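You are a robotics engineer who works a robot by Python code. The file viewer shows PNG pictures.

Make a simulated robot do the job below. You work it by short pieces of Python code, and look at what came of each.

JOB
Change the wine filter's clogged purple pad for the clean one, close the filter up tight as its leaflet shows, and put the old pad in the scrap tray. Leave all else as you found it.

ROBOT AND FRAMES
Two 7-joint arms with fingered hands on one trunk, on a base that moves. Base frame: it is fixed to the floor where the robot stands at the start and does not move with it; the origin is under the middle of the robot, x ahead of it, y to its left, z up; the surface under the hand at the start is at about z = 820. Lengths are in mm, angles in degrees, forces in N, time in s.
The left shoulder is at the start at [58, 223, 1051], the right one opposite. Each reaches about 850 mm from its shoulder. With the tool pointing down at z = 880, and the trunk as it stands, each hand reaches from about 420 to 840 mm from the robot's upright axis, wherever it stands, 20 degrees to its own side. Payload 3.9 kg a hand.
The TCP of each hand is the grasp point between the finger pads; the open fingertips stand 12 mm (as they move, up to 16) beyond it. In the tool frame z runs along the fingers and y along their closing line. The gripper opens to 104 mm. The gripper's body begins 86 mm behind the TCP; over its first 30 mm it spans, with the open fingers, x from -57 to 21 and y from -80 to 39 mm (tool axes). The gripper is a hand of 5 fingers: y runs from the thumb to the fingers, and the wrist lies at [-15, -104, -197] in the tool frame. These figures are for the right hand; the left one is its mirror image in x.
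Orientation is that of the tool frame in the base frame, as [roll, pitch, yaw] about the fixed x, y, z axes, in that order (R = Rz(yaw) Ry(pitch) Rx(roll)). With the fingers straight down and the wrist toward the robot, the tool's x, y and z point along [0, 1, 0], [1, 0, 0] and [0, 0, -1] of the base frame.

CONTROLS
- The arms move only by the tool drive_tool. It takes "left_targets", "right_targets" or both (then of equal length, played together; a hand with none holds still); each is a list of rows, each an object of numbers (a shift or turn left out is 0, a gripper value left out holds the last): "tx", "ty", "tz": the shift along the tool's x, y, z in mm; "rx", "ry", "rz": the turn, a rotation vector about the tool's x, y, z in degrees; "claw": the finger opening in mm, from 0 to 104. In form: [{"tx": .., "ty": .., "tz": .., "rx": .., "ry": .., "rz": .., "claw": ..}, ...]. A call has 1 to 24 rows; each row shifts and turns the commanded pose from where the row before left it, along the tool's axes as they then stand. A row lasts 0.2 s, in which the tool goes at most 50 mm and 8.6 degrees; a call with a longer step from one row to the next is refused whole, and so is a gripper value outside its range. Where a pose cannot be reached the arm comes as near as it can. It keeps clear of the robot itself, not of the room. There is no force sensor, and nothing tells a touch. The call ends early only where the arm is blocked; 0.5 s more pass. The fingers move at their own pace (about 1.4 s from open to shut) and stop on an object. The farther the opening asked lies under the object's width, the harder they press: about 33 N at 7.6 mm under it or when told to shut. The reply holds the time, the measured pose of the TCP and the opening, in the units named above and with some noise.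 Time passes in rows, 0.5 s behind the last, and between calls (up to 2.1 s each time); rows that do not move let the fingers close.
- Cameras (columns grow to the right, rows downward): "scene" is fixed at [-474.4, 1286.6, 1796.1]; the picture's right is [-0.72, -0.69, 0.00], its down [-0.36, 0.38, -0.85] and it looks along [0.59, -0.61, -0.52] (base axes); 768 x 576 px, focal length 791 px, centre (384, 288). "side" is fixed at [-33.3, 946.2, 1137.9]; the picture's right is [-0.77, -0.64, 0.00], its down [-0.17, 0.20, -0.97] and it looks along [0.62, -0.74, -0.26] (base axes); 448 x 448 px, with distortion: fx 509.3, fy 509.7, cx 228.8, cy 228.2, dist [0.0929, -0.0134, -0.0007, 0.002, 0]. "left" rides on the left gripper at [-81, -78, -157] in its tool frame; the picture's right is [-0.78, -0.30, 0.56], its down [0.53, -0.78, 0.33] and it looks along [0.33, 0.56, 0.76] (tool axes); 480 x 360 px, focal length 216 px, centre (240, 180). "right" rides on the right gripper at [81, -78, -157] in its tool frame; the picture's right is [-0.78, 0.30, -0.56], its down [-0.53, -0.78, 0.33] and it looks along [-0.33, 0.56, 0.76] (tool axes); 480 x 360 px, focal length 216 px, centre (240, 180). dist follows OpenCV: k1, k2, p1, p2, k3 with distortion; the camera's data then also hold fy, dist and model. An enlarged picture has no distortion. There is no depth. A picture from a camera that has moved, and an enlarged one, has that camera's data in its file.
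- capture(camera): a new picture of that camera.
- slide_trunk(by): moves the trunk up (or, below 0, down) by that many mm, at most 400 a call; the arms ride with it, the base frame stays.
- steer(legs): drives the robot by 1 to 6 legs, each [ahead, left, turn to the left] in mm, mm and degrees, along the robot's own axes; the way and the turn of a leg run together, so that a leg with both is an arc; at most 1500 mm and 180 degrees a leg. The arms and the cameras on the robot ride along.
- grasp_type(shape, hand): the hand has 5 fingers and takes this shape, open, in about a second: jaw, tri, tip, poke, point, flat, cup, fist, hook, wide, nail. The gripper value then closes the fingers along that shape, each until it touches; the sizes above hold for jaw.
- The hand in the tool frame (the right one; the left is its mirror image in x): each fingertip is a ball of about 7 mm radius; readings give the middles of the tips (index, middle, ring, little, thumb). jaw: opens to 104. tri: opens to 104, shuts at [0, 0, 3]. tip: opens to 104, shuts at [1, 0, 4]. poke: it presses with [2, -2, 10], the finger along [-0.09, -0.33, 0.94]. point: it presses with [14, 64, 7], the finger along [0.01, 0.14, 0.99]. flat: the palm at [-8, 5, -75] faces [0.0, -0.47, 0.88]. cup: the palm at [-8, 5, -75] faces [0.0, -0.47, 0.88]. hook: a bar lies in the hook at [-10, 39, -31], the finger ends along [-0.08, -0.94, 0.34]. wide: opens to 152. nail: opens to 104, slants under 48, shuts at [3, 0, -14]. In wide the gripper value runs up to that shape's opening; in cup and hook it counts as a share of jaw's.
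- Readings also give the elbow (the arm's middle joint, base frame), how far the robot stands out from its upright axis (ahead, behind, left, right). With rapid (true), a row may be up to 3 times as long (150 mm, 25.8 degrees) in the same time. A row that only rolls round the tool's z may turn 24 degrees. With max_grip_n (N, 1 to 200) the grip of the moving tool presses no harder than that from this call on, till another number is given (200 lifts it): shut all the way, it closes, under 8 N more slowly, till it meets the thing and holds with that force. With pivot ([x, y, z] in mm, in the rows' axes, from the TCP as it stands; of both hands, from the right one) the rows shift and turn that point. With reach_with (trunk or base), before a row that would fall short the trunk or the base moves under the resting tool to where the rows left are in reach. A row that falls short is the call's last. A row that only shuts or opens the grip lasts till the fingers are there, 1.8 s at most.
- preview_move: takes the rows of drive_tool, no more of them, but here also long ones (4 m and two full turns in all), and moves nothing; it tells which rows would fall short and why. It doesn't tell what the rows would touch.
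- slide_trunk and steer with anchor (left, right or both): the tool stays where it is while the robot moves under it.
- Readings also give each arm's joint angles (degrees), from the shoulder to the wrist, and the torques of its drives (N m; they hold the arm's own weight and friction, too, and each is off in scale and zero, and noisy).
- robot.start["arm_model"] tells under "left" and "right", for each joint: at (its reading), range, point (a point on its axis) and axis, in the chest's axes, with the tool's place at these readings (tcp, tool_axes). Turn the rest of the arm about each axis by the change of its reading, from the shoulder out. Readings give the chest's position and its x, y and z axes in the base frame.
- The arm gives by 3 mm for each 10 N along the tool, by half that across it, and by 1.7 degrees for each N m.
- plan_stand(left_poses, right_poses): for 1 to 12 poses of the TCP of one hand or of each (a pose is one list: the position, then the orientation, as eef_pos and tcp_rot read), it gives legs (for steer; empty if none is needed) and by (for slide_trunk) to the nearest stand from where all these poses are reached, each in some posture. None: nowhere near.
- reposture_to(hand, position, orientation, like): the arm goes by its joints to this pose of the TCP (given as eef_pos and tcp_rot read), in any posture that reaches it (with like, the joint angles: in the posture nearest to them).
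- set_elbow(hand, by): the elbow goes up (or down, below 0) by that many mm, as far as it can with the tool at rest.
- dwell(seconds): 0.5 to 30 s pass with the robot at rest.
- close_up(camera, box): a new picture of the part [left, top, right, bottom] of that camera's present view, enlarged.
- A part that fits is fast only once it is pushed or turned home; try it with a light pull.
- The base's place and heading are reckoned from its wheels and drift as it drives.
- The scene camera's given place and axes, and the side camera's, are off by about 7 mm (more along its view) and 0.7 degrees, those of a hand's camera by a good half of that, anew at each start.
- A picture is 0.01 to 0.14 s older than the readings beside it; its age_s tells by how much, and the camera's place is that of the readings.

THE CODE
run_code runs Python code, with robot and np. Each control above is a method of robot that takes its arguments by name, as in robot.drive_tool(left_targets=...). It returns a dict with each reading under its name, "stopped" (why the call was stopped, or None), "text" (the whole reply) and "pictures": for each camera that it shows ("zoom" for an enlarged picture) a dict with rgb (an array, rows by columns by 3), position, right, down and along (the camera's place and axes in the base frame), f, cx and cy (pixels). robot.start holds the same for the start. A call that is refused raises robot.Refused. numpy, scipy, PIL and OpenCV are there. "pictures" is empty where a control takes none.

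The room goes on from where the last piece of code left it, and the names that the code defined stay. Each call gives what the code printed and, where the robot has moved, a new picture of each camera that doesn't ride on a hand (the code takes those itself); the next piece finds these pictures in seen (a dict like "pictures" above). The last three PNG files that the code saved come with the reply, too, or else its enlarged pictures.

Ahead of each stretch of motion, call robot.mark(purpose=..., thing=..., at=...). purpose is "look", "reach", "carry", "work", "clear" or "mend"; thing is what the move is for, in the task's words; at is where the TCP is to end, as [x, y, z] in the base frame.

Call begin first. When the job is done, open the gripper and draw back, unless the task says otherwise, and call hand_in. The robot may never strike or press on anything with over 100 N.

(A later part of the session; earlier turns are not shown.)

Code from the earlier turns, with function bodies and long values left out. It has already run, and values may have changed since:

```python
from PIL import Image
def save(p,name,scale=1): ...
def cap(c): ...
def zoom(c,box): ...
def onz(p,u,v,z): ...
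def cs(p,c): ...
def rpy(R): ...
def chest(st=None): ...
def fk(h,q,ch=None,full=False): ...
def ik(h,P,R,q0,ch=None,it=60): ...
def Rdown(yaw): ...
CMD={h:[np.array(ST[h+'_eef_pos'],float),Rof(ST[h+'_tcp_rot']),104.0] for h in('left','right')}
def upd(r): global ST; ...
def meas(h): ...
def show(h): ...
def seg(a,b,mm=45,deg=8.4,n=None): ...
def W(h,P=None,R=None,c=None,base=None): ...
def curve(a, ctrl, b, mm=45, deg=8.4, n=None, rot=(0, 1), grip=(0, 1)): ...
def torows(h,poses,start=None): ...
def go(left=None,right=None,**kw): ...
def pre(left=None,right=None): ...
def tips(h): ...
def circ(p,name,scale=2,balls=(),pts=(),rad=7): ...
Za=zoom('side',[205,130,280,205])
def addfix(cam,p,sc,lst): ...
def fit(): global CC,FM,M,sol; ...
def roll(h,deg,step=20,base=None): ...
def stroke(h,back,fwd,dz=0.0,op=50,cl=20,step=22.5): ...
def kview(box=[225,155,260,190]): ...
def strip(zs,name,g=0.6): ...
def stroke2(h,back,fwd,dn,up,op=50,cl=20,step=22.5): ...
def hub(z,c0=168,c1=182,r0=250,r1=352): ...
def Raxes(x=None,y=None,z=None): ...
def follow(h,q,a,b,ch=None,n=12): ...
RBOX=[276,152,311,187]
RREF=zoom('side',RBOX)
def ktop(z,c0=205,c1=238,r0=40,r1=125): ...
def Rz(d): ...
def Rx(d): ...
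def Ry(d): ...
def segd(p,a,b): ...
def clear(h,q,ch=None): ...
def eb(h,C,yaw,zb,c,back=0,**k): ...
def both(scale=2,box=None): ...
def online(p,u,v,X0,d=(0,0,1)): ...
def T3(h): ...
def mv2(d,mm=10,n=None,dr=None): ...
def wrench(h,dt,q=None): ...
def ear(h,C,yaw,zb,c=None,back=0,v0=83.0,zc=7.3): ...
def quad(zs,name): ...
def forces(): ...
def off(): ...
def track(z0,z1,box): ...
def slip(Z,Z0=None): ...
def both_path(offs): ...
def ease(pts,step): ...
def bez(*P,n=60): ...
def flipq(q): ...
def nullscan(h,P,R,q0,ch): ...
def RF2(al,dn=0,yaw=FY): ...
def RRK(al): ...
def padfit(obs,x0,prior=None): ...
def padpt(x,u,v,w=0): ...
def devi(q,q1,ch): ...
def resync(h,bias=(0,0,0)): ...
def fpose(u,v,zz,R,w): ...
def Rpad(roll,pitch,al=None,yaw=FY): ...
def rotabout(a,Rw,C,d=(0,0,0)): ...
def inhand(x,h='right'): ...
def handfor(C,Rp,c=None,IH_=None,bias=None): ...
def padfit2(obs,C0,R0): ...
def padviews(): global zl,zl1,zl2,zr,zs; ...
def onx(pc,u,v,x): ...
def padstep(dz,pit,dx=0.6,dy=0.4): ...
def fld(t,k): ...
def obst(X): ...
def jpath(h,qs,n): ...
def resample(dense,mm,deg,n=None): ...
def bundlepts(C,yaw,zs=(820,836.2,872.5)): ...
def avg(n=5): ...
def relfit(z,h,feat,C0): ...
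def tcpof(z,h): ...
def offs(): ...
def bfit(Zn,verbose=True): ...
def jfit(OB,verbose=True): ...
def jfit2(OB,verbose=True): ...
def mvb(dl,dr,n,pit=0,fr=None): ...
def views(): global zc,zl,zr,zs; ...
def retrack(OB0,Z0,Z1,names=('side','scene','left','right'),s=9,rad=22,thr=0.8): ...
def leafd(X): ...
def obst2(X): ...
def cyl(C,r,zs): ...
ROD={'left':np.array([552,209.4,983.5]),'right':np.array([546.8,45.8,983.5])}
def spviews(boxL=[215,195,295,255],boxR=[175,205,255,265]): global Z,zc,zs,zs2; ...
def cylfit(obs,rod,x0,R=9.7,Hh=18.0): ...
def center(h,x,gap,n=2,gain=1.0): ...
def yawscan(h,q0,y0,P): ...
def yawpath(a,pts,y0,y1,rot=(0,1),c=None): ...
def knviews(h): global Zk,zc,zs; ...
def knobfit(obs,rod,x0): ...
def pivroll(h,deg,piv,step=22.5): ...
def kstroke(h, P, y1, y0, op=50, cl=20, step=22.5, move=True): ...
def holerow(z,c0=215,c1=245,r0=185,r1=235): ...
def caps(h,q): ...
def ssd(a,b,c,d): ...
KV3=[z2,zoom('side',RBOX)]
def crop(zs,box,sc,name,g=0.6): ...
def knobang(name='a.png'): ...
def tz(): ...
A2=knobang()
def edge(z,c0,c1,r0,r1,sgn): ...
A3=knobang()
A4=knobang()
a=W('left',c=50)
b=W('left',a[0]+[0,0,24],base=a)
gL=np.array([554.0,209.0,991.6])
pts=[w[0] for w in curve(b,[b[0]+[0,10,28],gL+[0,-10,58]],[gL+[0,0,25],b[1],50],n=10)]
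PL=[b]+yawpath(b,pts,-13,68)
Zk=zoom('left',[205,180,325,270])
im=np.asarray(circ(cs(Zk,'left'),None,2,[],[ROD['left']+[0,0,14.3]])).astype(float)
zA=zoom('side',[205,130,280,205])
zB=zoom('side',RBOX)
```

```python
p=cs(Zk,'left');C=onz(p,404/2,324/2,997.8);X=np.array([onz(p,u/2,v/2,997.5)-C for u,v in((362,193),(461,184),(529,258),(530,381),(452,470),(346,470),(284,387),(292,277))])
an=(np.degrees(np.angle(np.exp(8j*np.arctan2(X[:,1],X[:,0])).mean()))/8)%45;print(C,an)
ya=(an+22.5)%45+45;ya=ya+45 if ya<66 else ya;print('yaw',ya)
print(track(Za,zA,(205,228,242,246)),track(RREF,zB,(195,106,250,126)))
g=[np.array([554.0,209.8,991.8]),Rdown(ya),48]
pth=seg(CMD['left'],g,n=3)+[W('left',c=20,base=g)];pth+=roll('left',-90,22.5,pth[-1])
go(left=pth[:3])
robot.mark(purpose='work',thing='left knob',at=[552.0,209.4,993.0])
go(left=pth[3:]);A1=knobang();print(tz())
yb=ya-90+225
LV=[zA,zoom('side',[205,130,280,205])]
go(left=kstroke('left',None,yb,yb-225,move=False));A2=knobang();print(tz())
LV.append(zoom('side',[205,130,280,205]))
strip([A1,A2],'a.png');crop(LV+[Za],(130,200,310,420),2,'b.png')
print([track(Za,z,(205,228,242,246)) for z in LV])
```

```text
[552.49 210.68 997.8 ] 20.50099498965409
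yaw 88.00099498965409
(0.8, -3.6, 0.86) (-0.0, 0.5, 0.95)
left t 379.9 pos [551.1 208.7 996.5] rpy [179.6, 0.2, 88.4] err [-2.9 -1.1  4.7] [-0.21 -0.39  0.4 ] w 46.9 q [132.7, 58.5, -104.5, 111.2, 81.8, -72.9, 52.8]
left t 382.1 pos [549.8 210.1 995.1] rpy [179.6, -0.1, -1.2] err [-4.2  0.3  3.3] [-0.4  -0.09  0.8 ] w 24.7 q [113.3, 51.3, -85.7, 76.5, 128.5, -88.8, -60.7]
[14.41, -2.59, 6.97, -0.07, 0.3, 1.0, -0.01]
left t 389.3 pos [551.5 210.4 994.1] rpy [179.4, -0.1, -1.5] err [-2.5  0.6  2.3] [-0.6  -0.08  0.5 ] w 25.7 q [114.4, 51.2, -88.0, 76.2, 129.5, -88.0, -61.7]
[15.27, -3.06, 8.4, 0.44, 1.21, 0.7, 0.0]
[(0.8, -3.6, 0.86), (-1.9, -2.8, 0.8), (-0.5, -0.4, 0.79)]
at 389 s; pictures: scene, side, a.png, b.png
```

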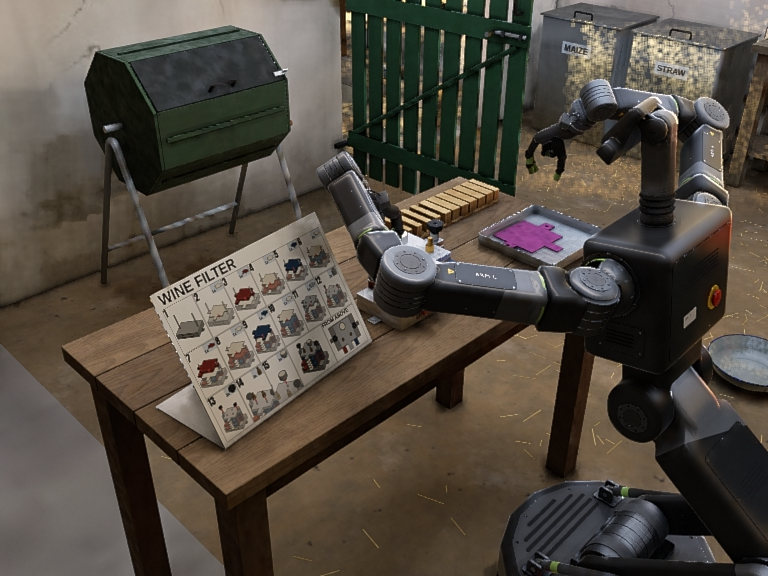

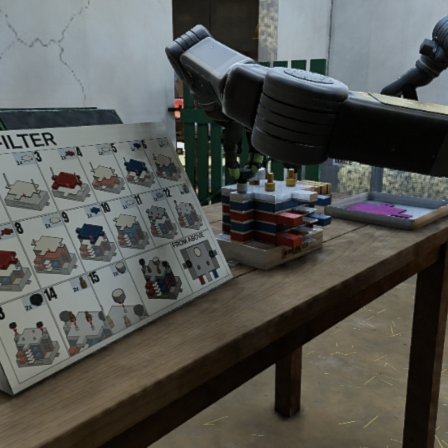

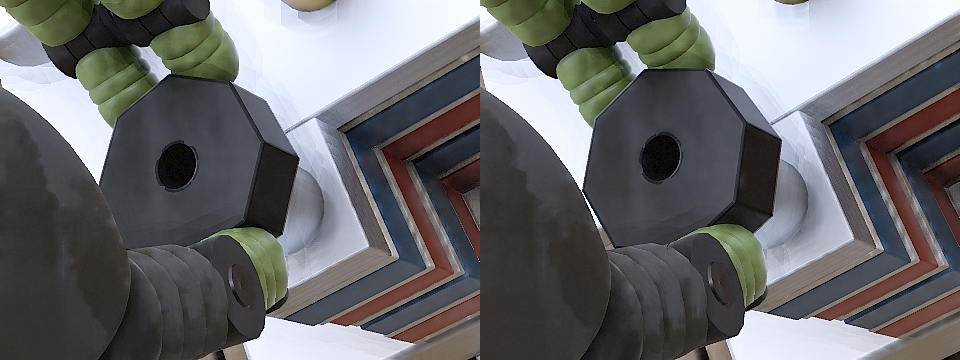

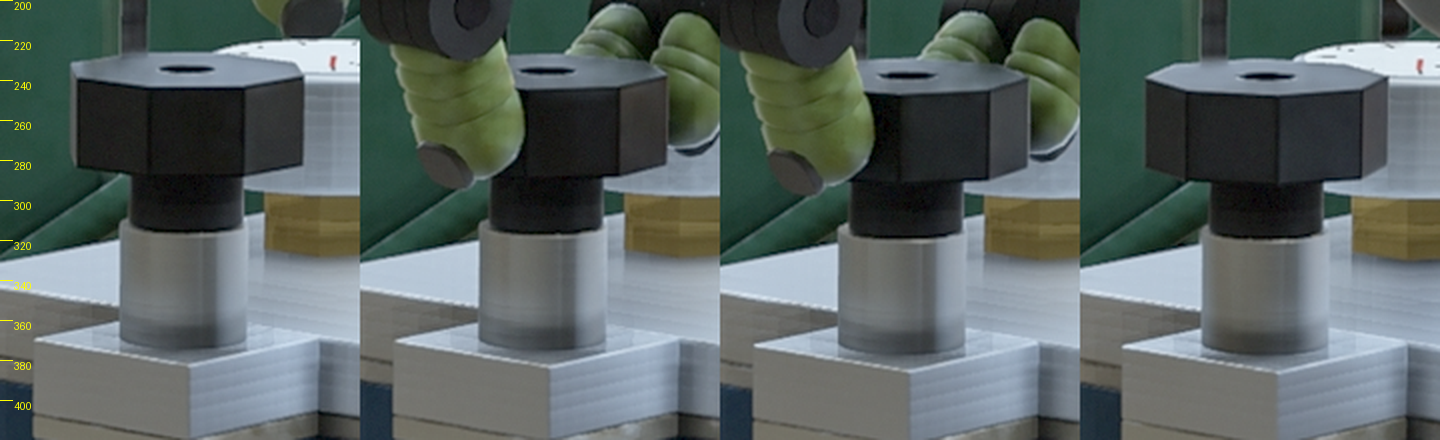

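```python
yc=yb-225+135
p=kstroke('left',[553.6,209.8,990.6],yc,yc-45)
go(left=p);AA=[knobang()];print(tz());LV.append(zoom('side',[205,130,280,205]))
go(left=roll('left',-45,15));AA.append(knobang());print(tz());LV.append(zoom('side',[205,130,280,205]))
strip(AA,'a.png');crop(LV[-3:]+[Za],(130,200,310,420),2,'b.png')
print([track(Za,z,(190,300,255,335)) for z in LV])
```

```text
left t 394.0 pos [551.7 209.3 992.9] rpy [180.0, 0.2, 88.4] err [-1.9 -0.5  2.3] [-0.2   0.01  0.4 ] w 24.0 q [133.2, 58.6, -104.9, 111.3, 82.2, -73.0, 52.7]
[11.56, -4.47, 8.29, -0.83, -0.39, 1.12, 0.11]
left t 395.1 pos [554.5 215.2 992.1] rpy [179.5, -0.1, 44.9] err [0.9 5.4 1.5] [-0.29 -0.42  1.9 ] w 24.6 q [125.6, 61.9, -98.5, 98.6, 109.3, -65.1, -8.7]
[12.18, -7.75, 9.28, 4.6, 2.93, 0.85, 0.04]
[(-0.7, -2.8, 0.98), (-1.0, -2.2, 0.98), (-1.3, -0.2, 0.97), (-1.1, 0.2, 0.97), (-1.3, 0.3, 0.96)]
at 395 s; pictures: scene, side, a.png, b.png
```

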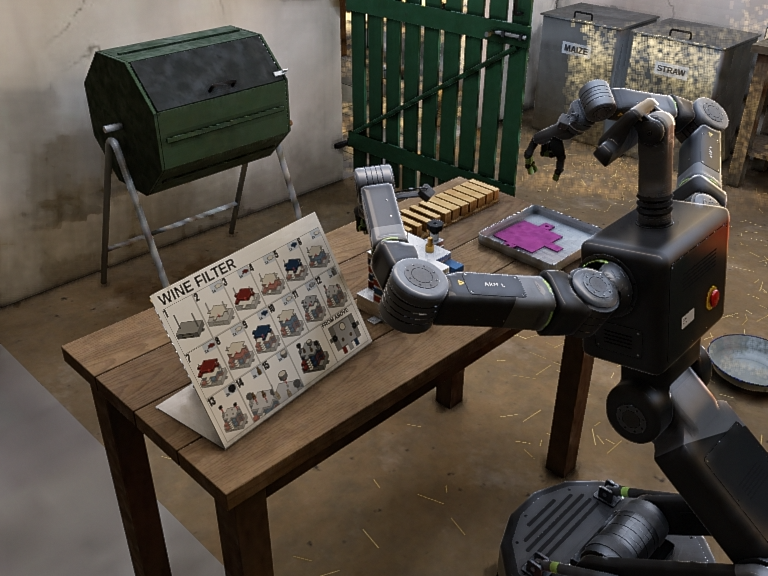

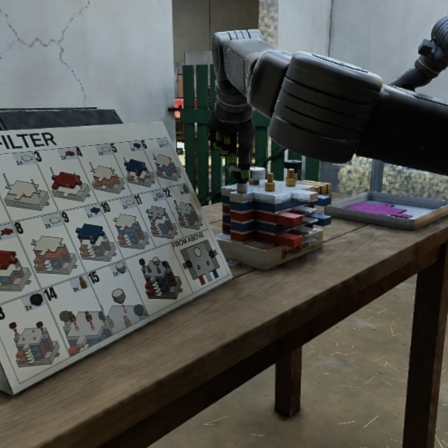

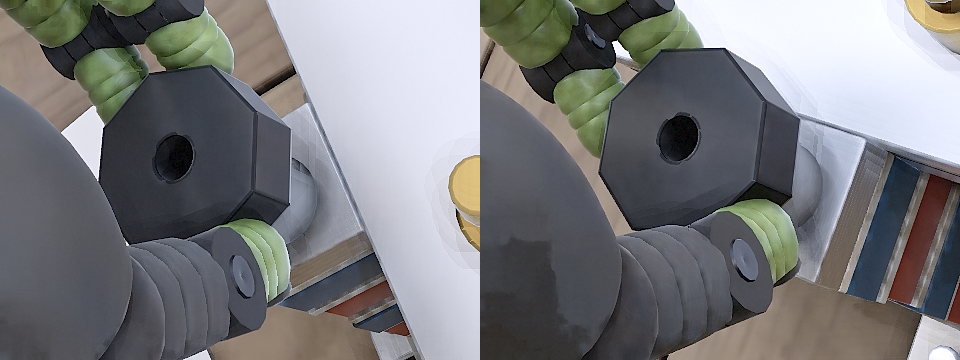

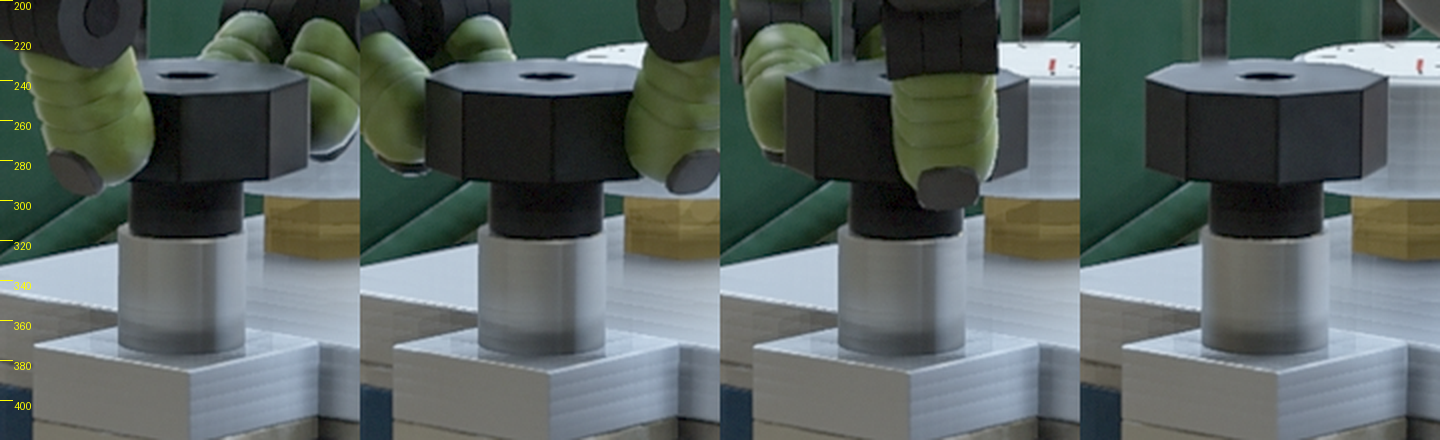

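```python
a=W('left',c=52);b=W('left',a[0]+[0,0,24],base=a)
gR=np.array([548.4,45.7,991.0])
pts=[w[0] for w in curve(b,[b[0]+[0,-10,28],gR+[0,10,58]],[gR+[0,0,25],b[1],50],n=7)]
PL=[b]+yawpath(b,pts,rpy(a[1])[2],98)
robot.mark(purpose='clear',thing='left knob',at=[float(v) for v in b[0]])
go(left=[a])
robot.mark(purpose='reach',thing='right knob',at=[546.8,45.8,993.0])
go(left=PL)
Zk=zoom('left',[205,180,325,270])
im=np.asarray(circ(cs(Zk,'left'),None,2,[],[ROD['right']+[0,0,13.2]])).astype(float);Image.fromarray((255*(im/255)**0.6).astype(np.uint8)).save('a.png')
zA=zoom('side',[205,130,280,205]);zB=zoom('side',RBOX)
quad([[zA,Za],[zB,RREF]],'b.png')
print(track(Za,zA,(205,228,242,246)),track(RREF,zB,(195,106,250,126)))
```

```text
left t 396.8 pos [549.5 210.2 992.1] rpy [179.8, -0.1, 43.4] err [-4.1  0.4  1.5] [-0.08 -0.21  0.4 ] w 51.8 q [125.3, 61.5, -98.4, 98.6, 110.1, -65.4, -9.8]
left t 399.1 pos [ 547.3   44.1 1018.8] rpy [179.9, -0.1, 98.6] err [-1.1 -1.6  2.8] [ 0.11 -0.08  0.6 ] w 51.7 q [138.1, 28.7, -106.6, 105.2, 86.1, -79.3, 83.6]
(-1.0, -0.1, 0.9) (-0.1, 0.5, 0.95)
at 399 s; pictures: scene, side, a.png, b.png
```

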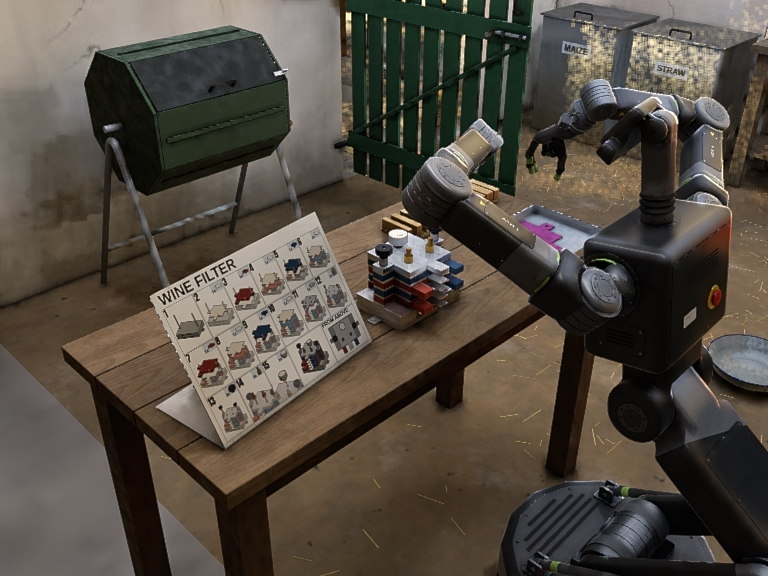

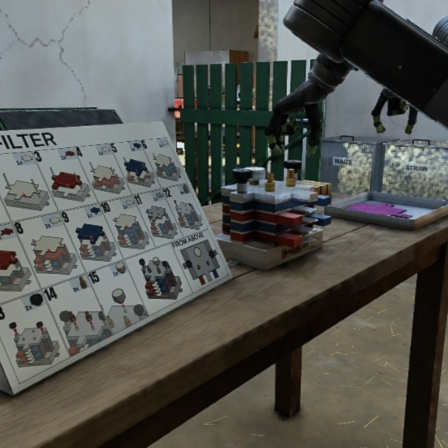

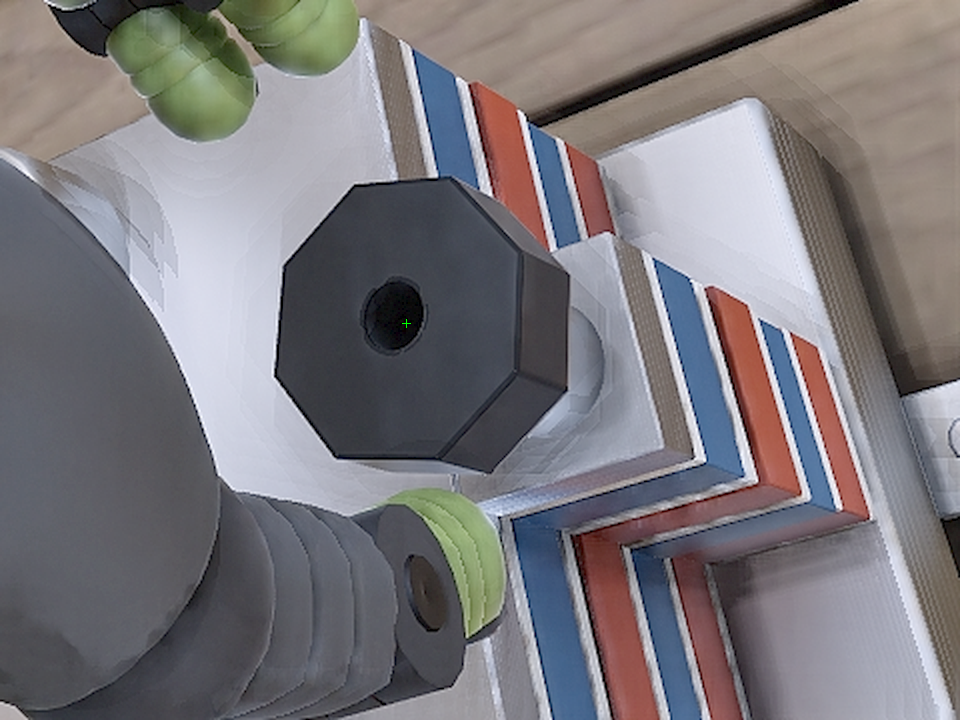

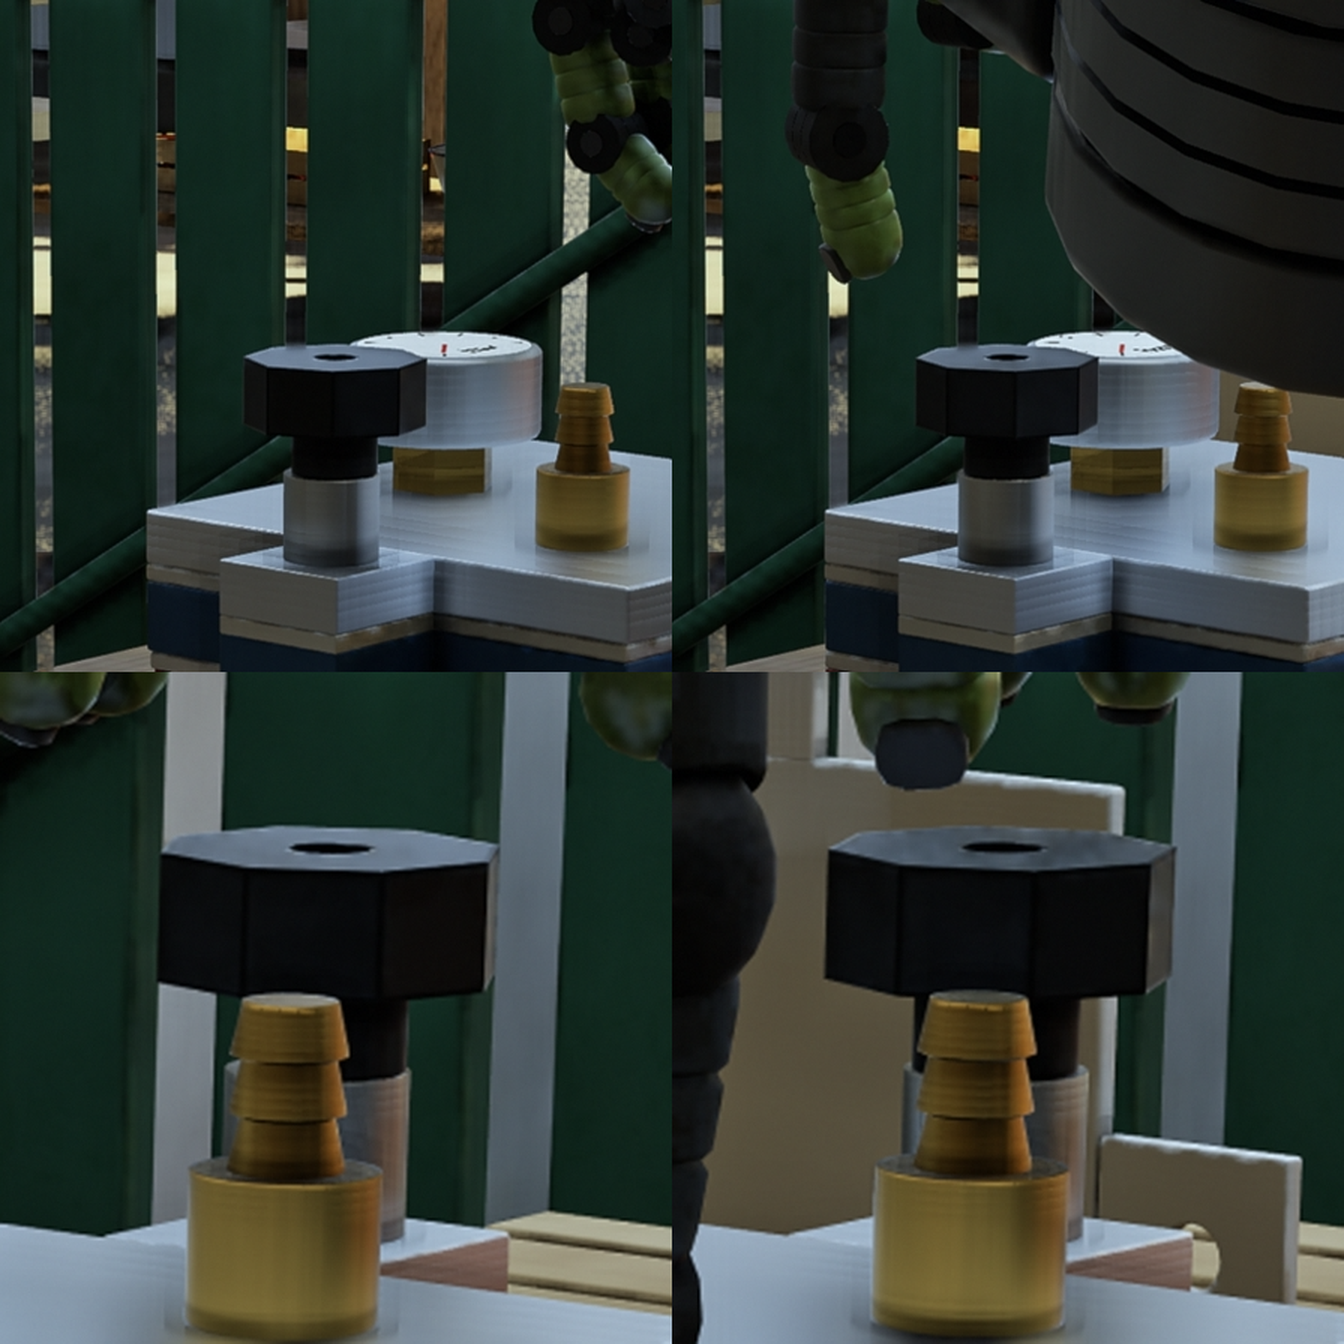

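```python
def vang(Z,c,V,zt,sc=2):
    p=cs(Z,'left');C=onz(p,c[0]/sc,c[1]/sc,zt);X=np.array([onz(p,u/sc,v/sc,zt-.3)-C for u,v in V])
    return C,(np.degrees(np.angle(np.exp(8j*np.arctan2(X[:,1],X[:,0])).mean()))/8)%45
C,an=vang(Zk,(394,316),((354,184),(451,177),(521,252),(517,372),(442,459),(336,458),(275,373),(282,268)),996.7);print(C,an)
ya=(an+22.5)%45+90;print(ya)
g=[np.array([548.0,46.6,990.0]),Rdown(ya),48]
pth=seg(CMD['left'],g,n=3)
go(left=pth)
robot.mark(purpose='work',thing='right knob',at=[546.8,45.8,993.0])
pth=[W('left',c=20)];pth+=roll('left',-26,13,pth[-1])
go(left=pth);AA=[knobang()];print(tz());RV=[zB,zoom('side',RBOX)]
strip(AA,'a.png');strip(RV+[RREF],'b.png')
print([track(RREF,z,(195,106,250,126)) for z in RV])
```

```text
[548.28  47.28 996.7 ] 5.102182030613457
117.60218203061345
left t 400.7 pos [546.5  46.  993.4] rpy [179.9, 0.1, 118.0] err [-1.5 -0.6  3.4] [-0.04 -0.14  0.4 ] w 47.9 q [137.6, 22.4, -110.5, 103.5, 86.7, -86.6, 103.9]
left t 402.4 pos [546.7  47.9 990.9] rpy [179.9, -0.1, 92.5] err [-1.3  1.3  0.9] [ 0.1 -0.1  0.9] w 26.0 q [135.8, 31.4, -108.2, 108.6, 82.9, -73.9, 80.2]
[14.7, -1.52, 9.73, -2.29, -0.81, 1.52, 0.09]
[(-0.1, 0.5, 0.95), (0.1, 0.5, 0.95)]
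at 402 s; pictures: scene, side, a.png, b.png
```

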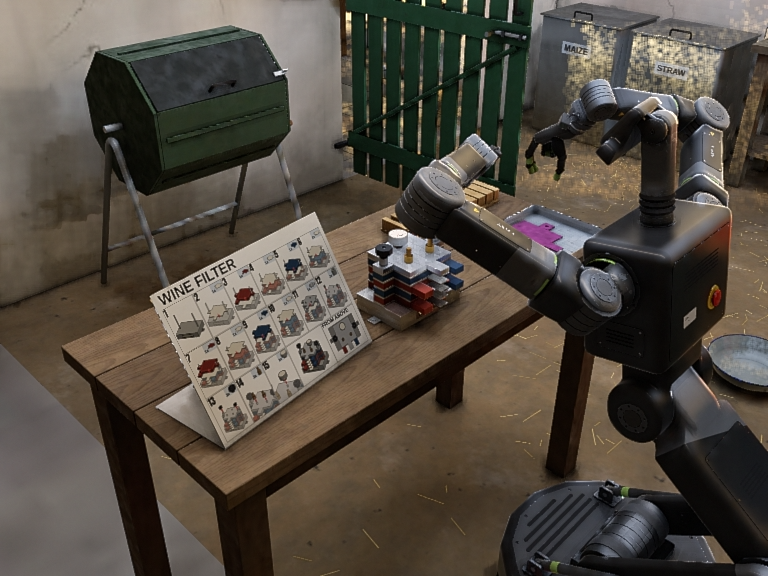

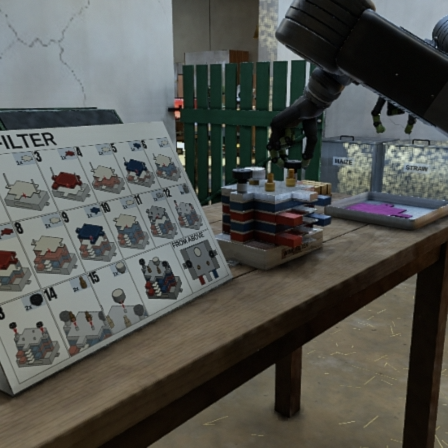

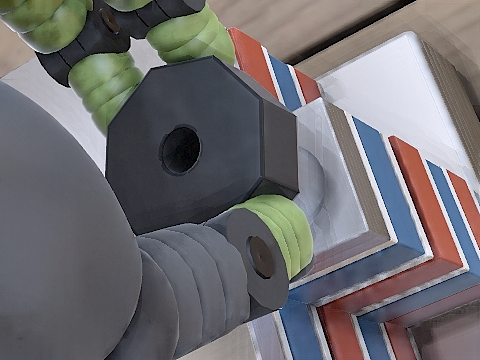

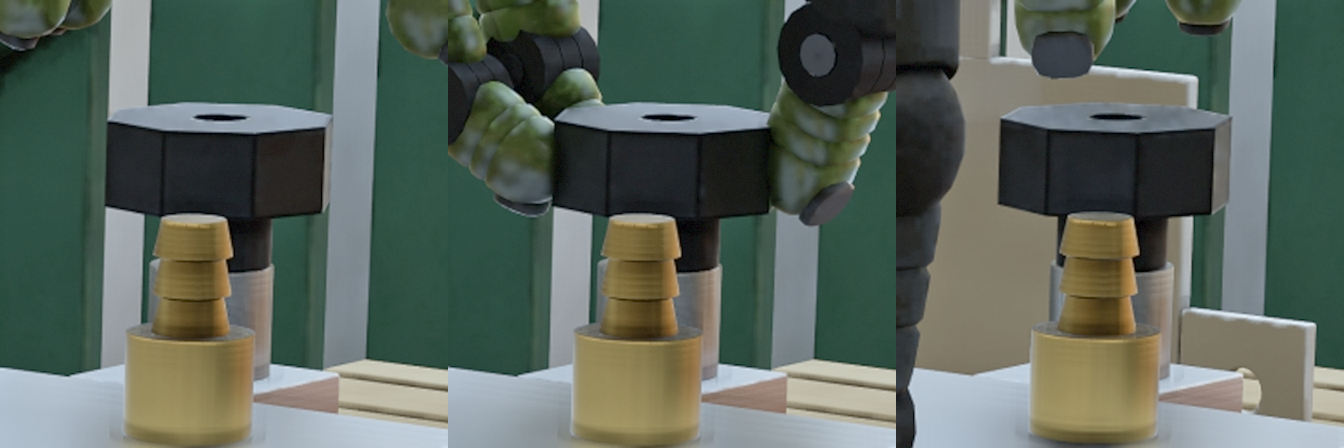

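```python
go(left=roll('left',-18,9));AA.append(knobang());print(tz());RV.append(zoom('side',RBOX))
strip(AA,'a.png');strip(RV+[RREF],'b.png')
print([track(RREF,z,(195,106,250,126)) for z in RV])
```

```text
left t 403.6 pos [548.9  46.3 991.7] rpy [179.9, -0.2, 75.2] err [ 0.9 -0.3  1.7] [ 0.17 -0.15  1.6 ] w 24.7 q [132.6, 36.6, -105.1, 108.9, 84.5, -66.1, 60.6]
[14.17, -2.09, 8.15, -1.33, -0.38, 0.69, -0.36]
[(-0.1, 0.5, 0.95), (0.1, 0.5, 0.95), (-0.2, 0.5, 0.95)]
at 404 s; pictures: scene, side, a.png, b.png
```

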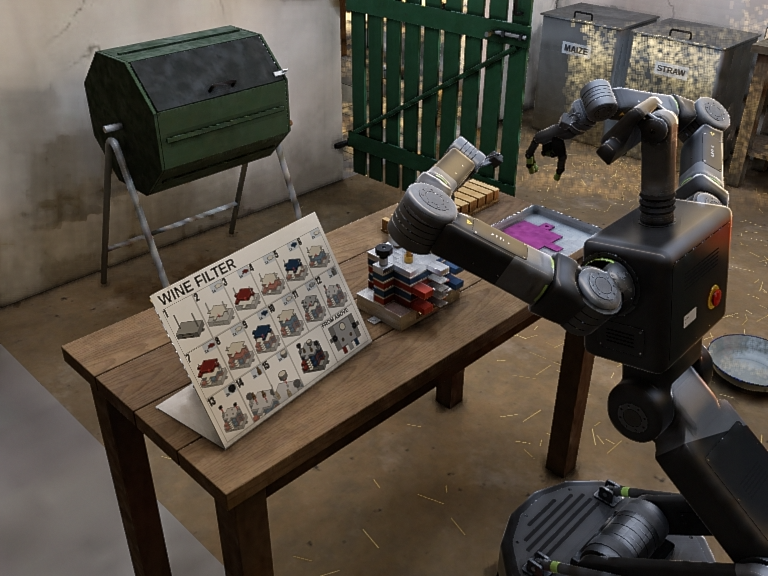

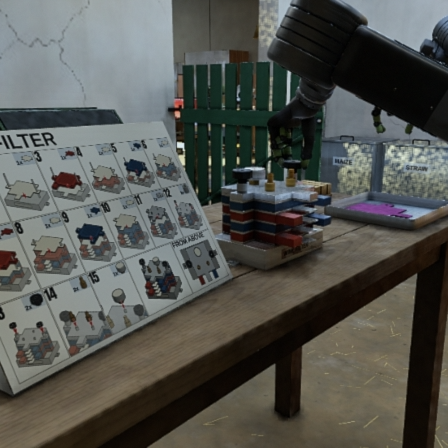

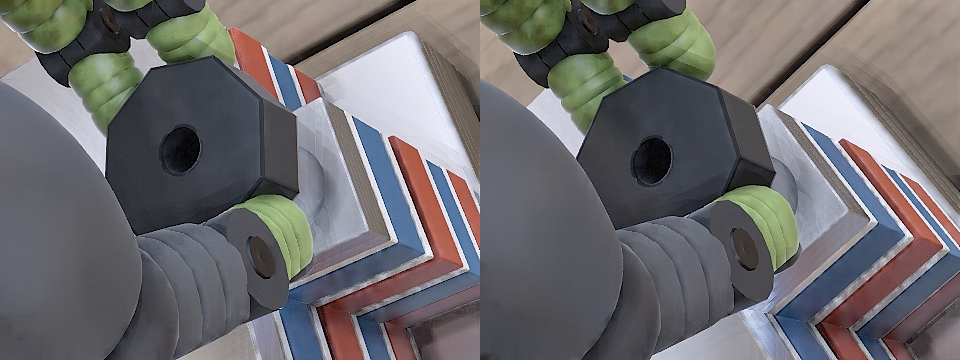

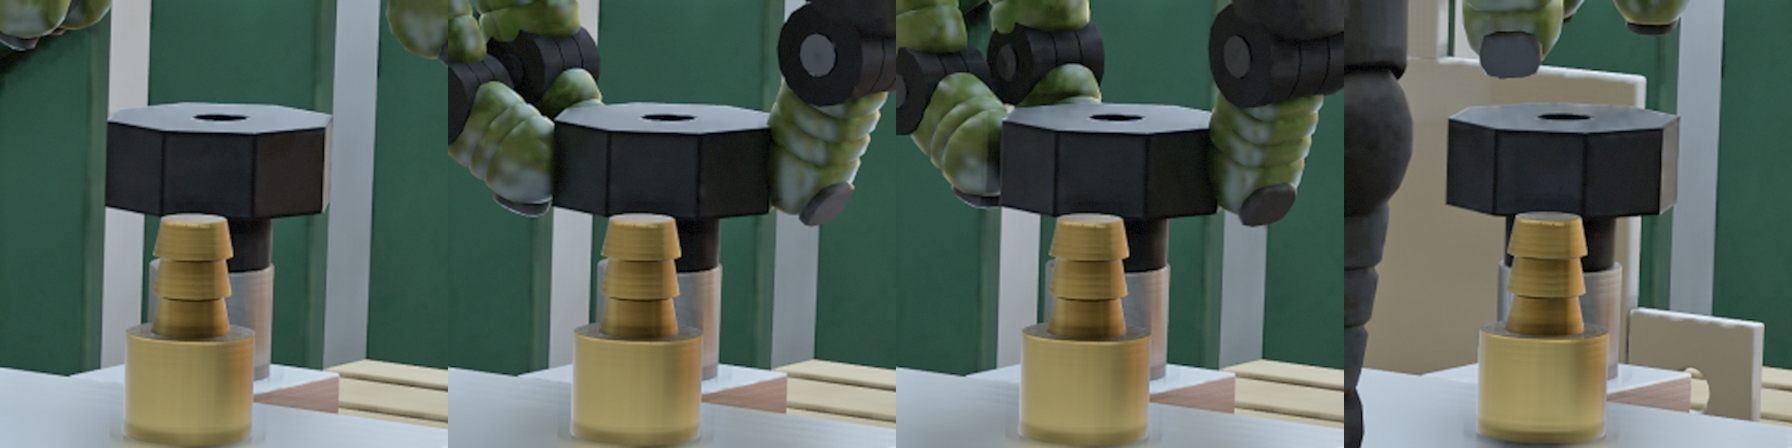

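```python
a=W('left',c=54);b=W('left',a[0]+[0,0,26],base=a)
pts=[w[0] for w in curve(b,[b[0]+[-5,10,60]],[np.array([440,250,1130.]),b[1],54],n=8)]
PL=[b]+yawpath(b,pts,rpy(a[1])[2],80)
robot.mark(purpose='clear',thing='right knob',at=[440.0,250.0,1130.0])
go(left=[a]+PL)
zs=zoom('side',[210,155,340,285]);save(zs,'a.png',2.5)
zc=zoom('scene',[345,170,615,372]);save(zc,'b.png',2)
zl=cap('left');zr=cap('right');Image.fromarray(np.hstack([zl['rgb'],zr['rgb']]).astype(np.uint8)).resize((1680,630),Image.LANCZOS).save('c.png')
zA=zoom('side',[205,130,280,205]);zB=zoom('side',RBOX)
print(track(Za,zA,(205,228,242,246)),track(RREF,zB,(195,106,250,126)))
```

```text
left t 407.6 pos [ 437.5  249.4 1130.5] rpy [-179.9, 0.0, 80.5] err [-2.5 -0.6  0.5] [0.02 0.1  0.5 ] w 54.1 q [151.2, 67.4, -94.7, 111.6, 102.9, -92.3, 37.0]
(-0.7, -0.1, 0.91) (-0.1, 0.5, 0.95)
at 408 s; pictures: scene, side, a.png, b.png, c.png
```

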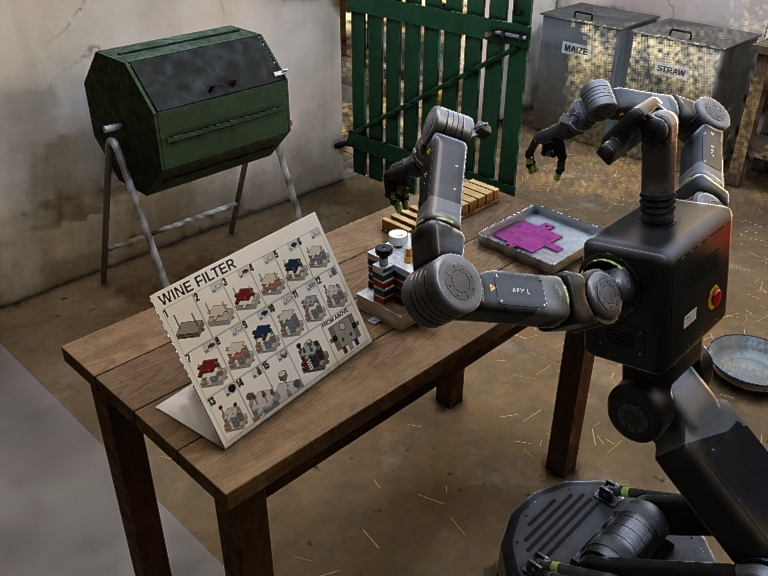

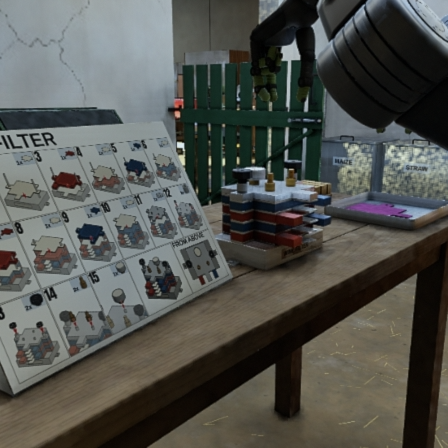

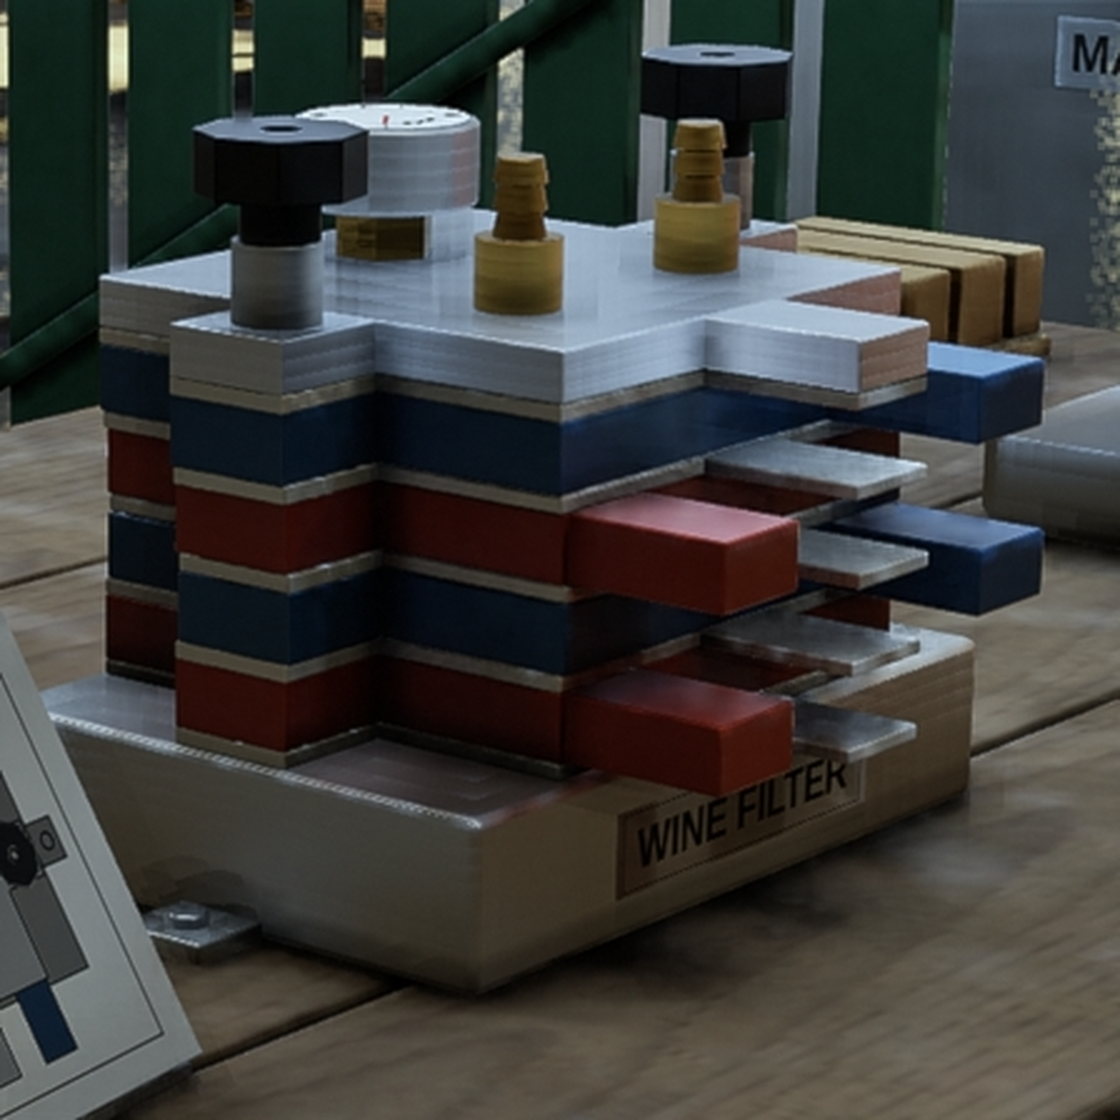

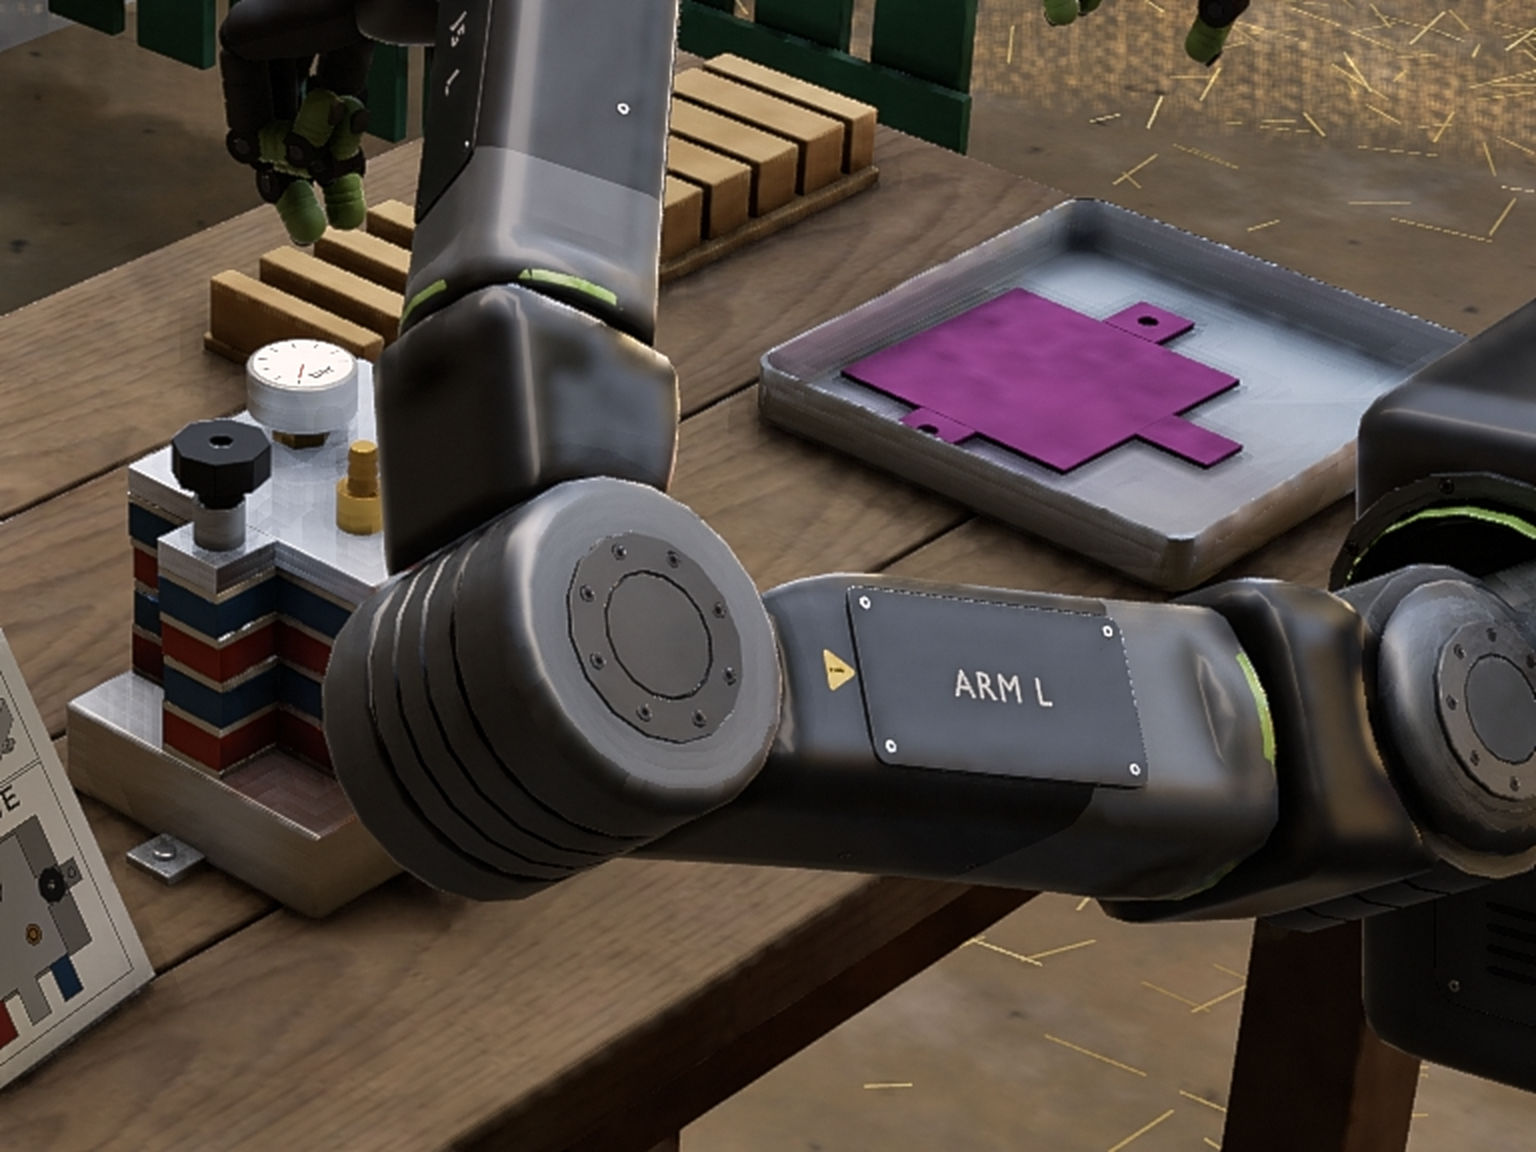

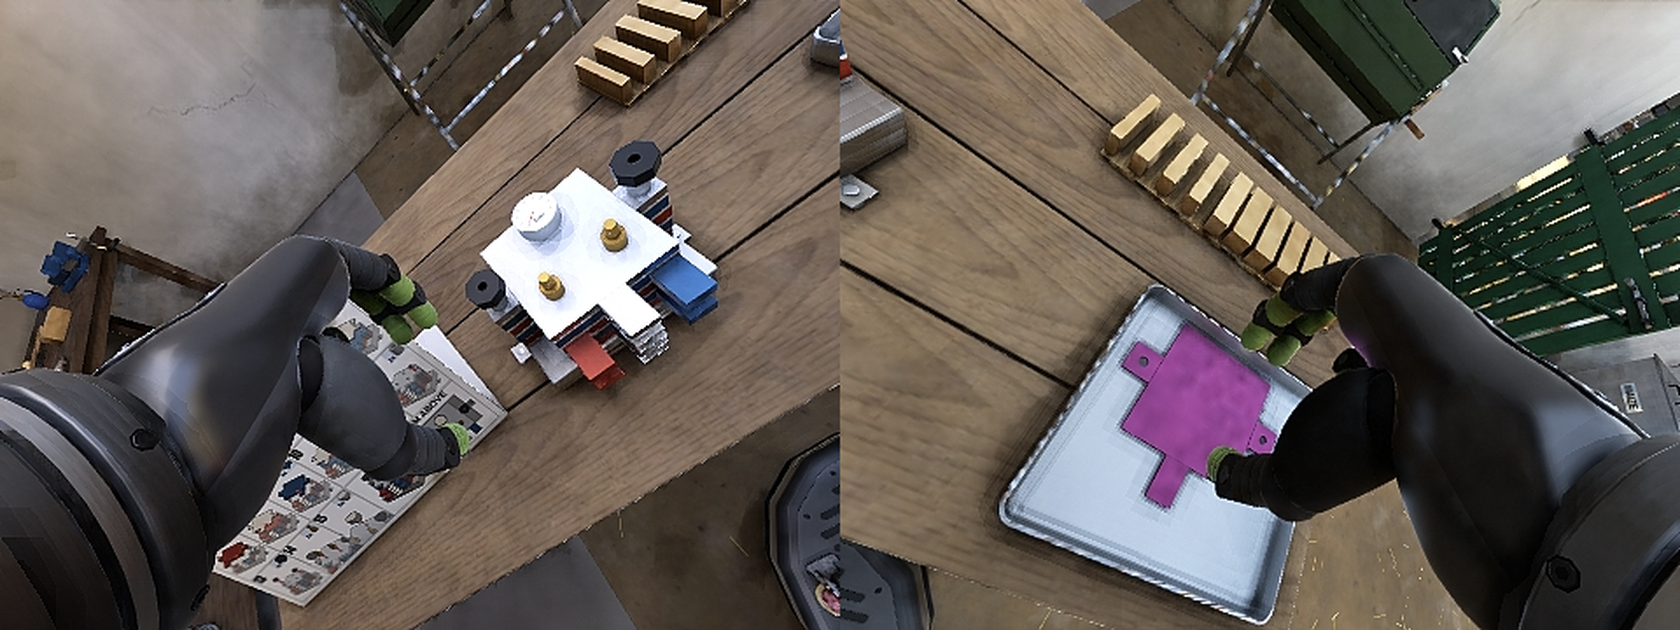

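```python
s0=robot.start['pictures']['scene'];s1=cap('scene');d0=robot.start['pictures']['side'];d1=cap('side')
print('leaflet',track(s0,s1,(160,280,260,400)),track(d0,d1,(20,130,170,300)),'rack',track(s0,s1,(470,178,502,205)),'tray',track(d0,d1,(385,188,440,202)),'filter base',track(d0,d1,(218,240,325,272)))
Image.fromarray(np.hstack([d0['rgb'],d1['rgb']]).astype(np.uint8)).resize((1600,800),Image.LANCZOS).save('a.png')
zl=zoom('scene',[285,305,375,380]);save(zl,'b.png',1.4)
zl=zoom('left',[255,70,425,230]);save(zl,'c.png',2.2)
```

```text
leaflet (0.0, 0.0, 1.0) (-0.0, -0.0, 0.99) rack (-0.1, -0.1, 0.7) tray (-343.3, -72.7, 0.72) filter base (-0.0, -0.0, 0.99)
at 408 s; pictures: a.png, b.png, c.png
```

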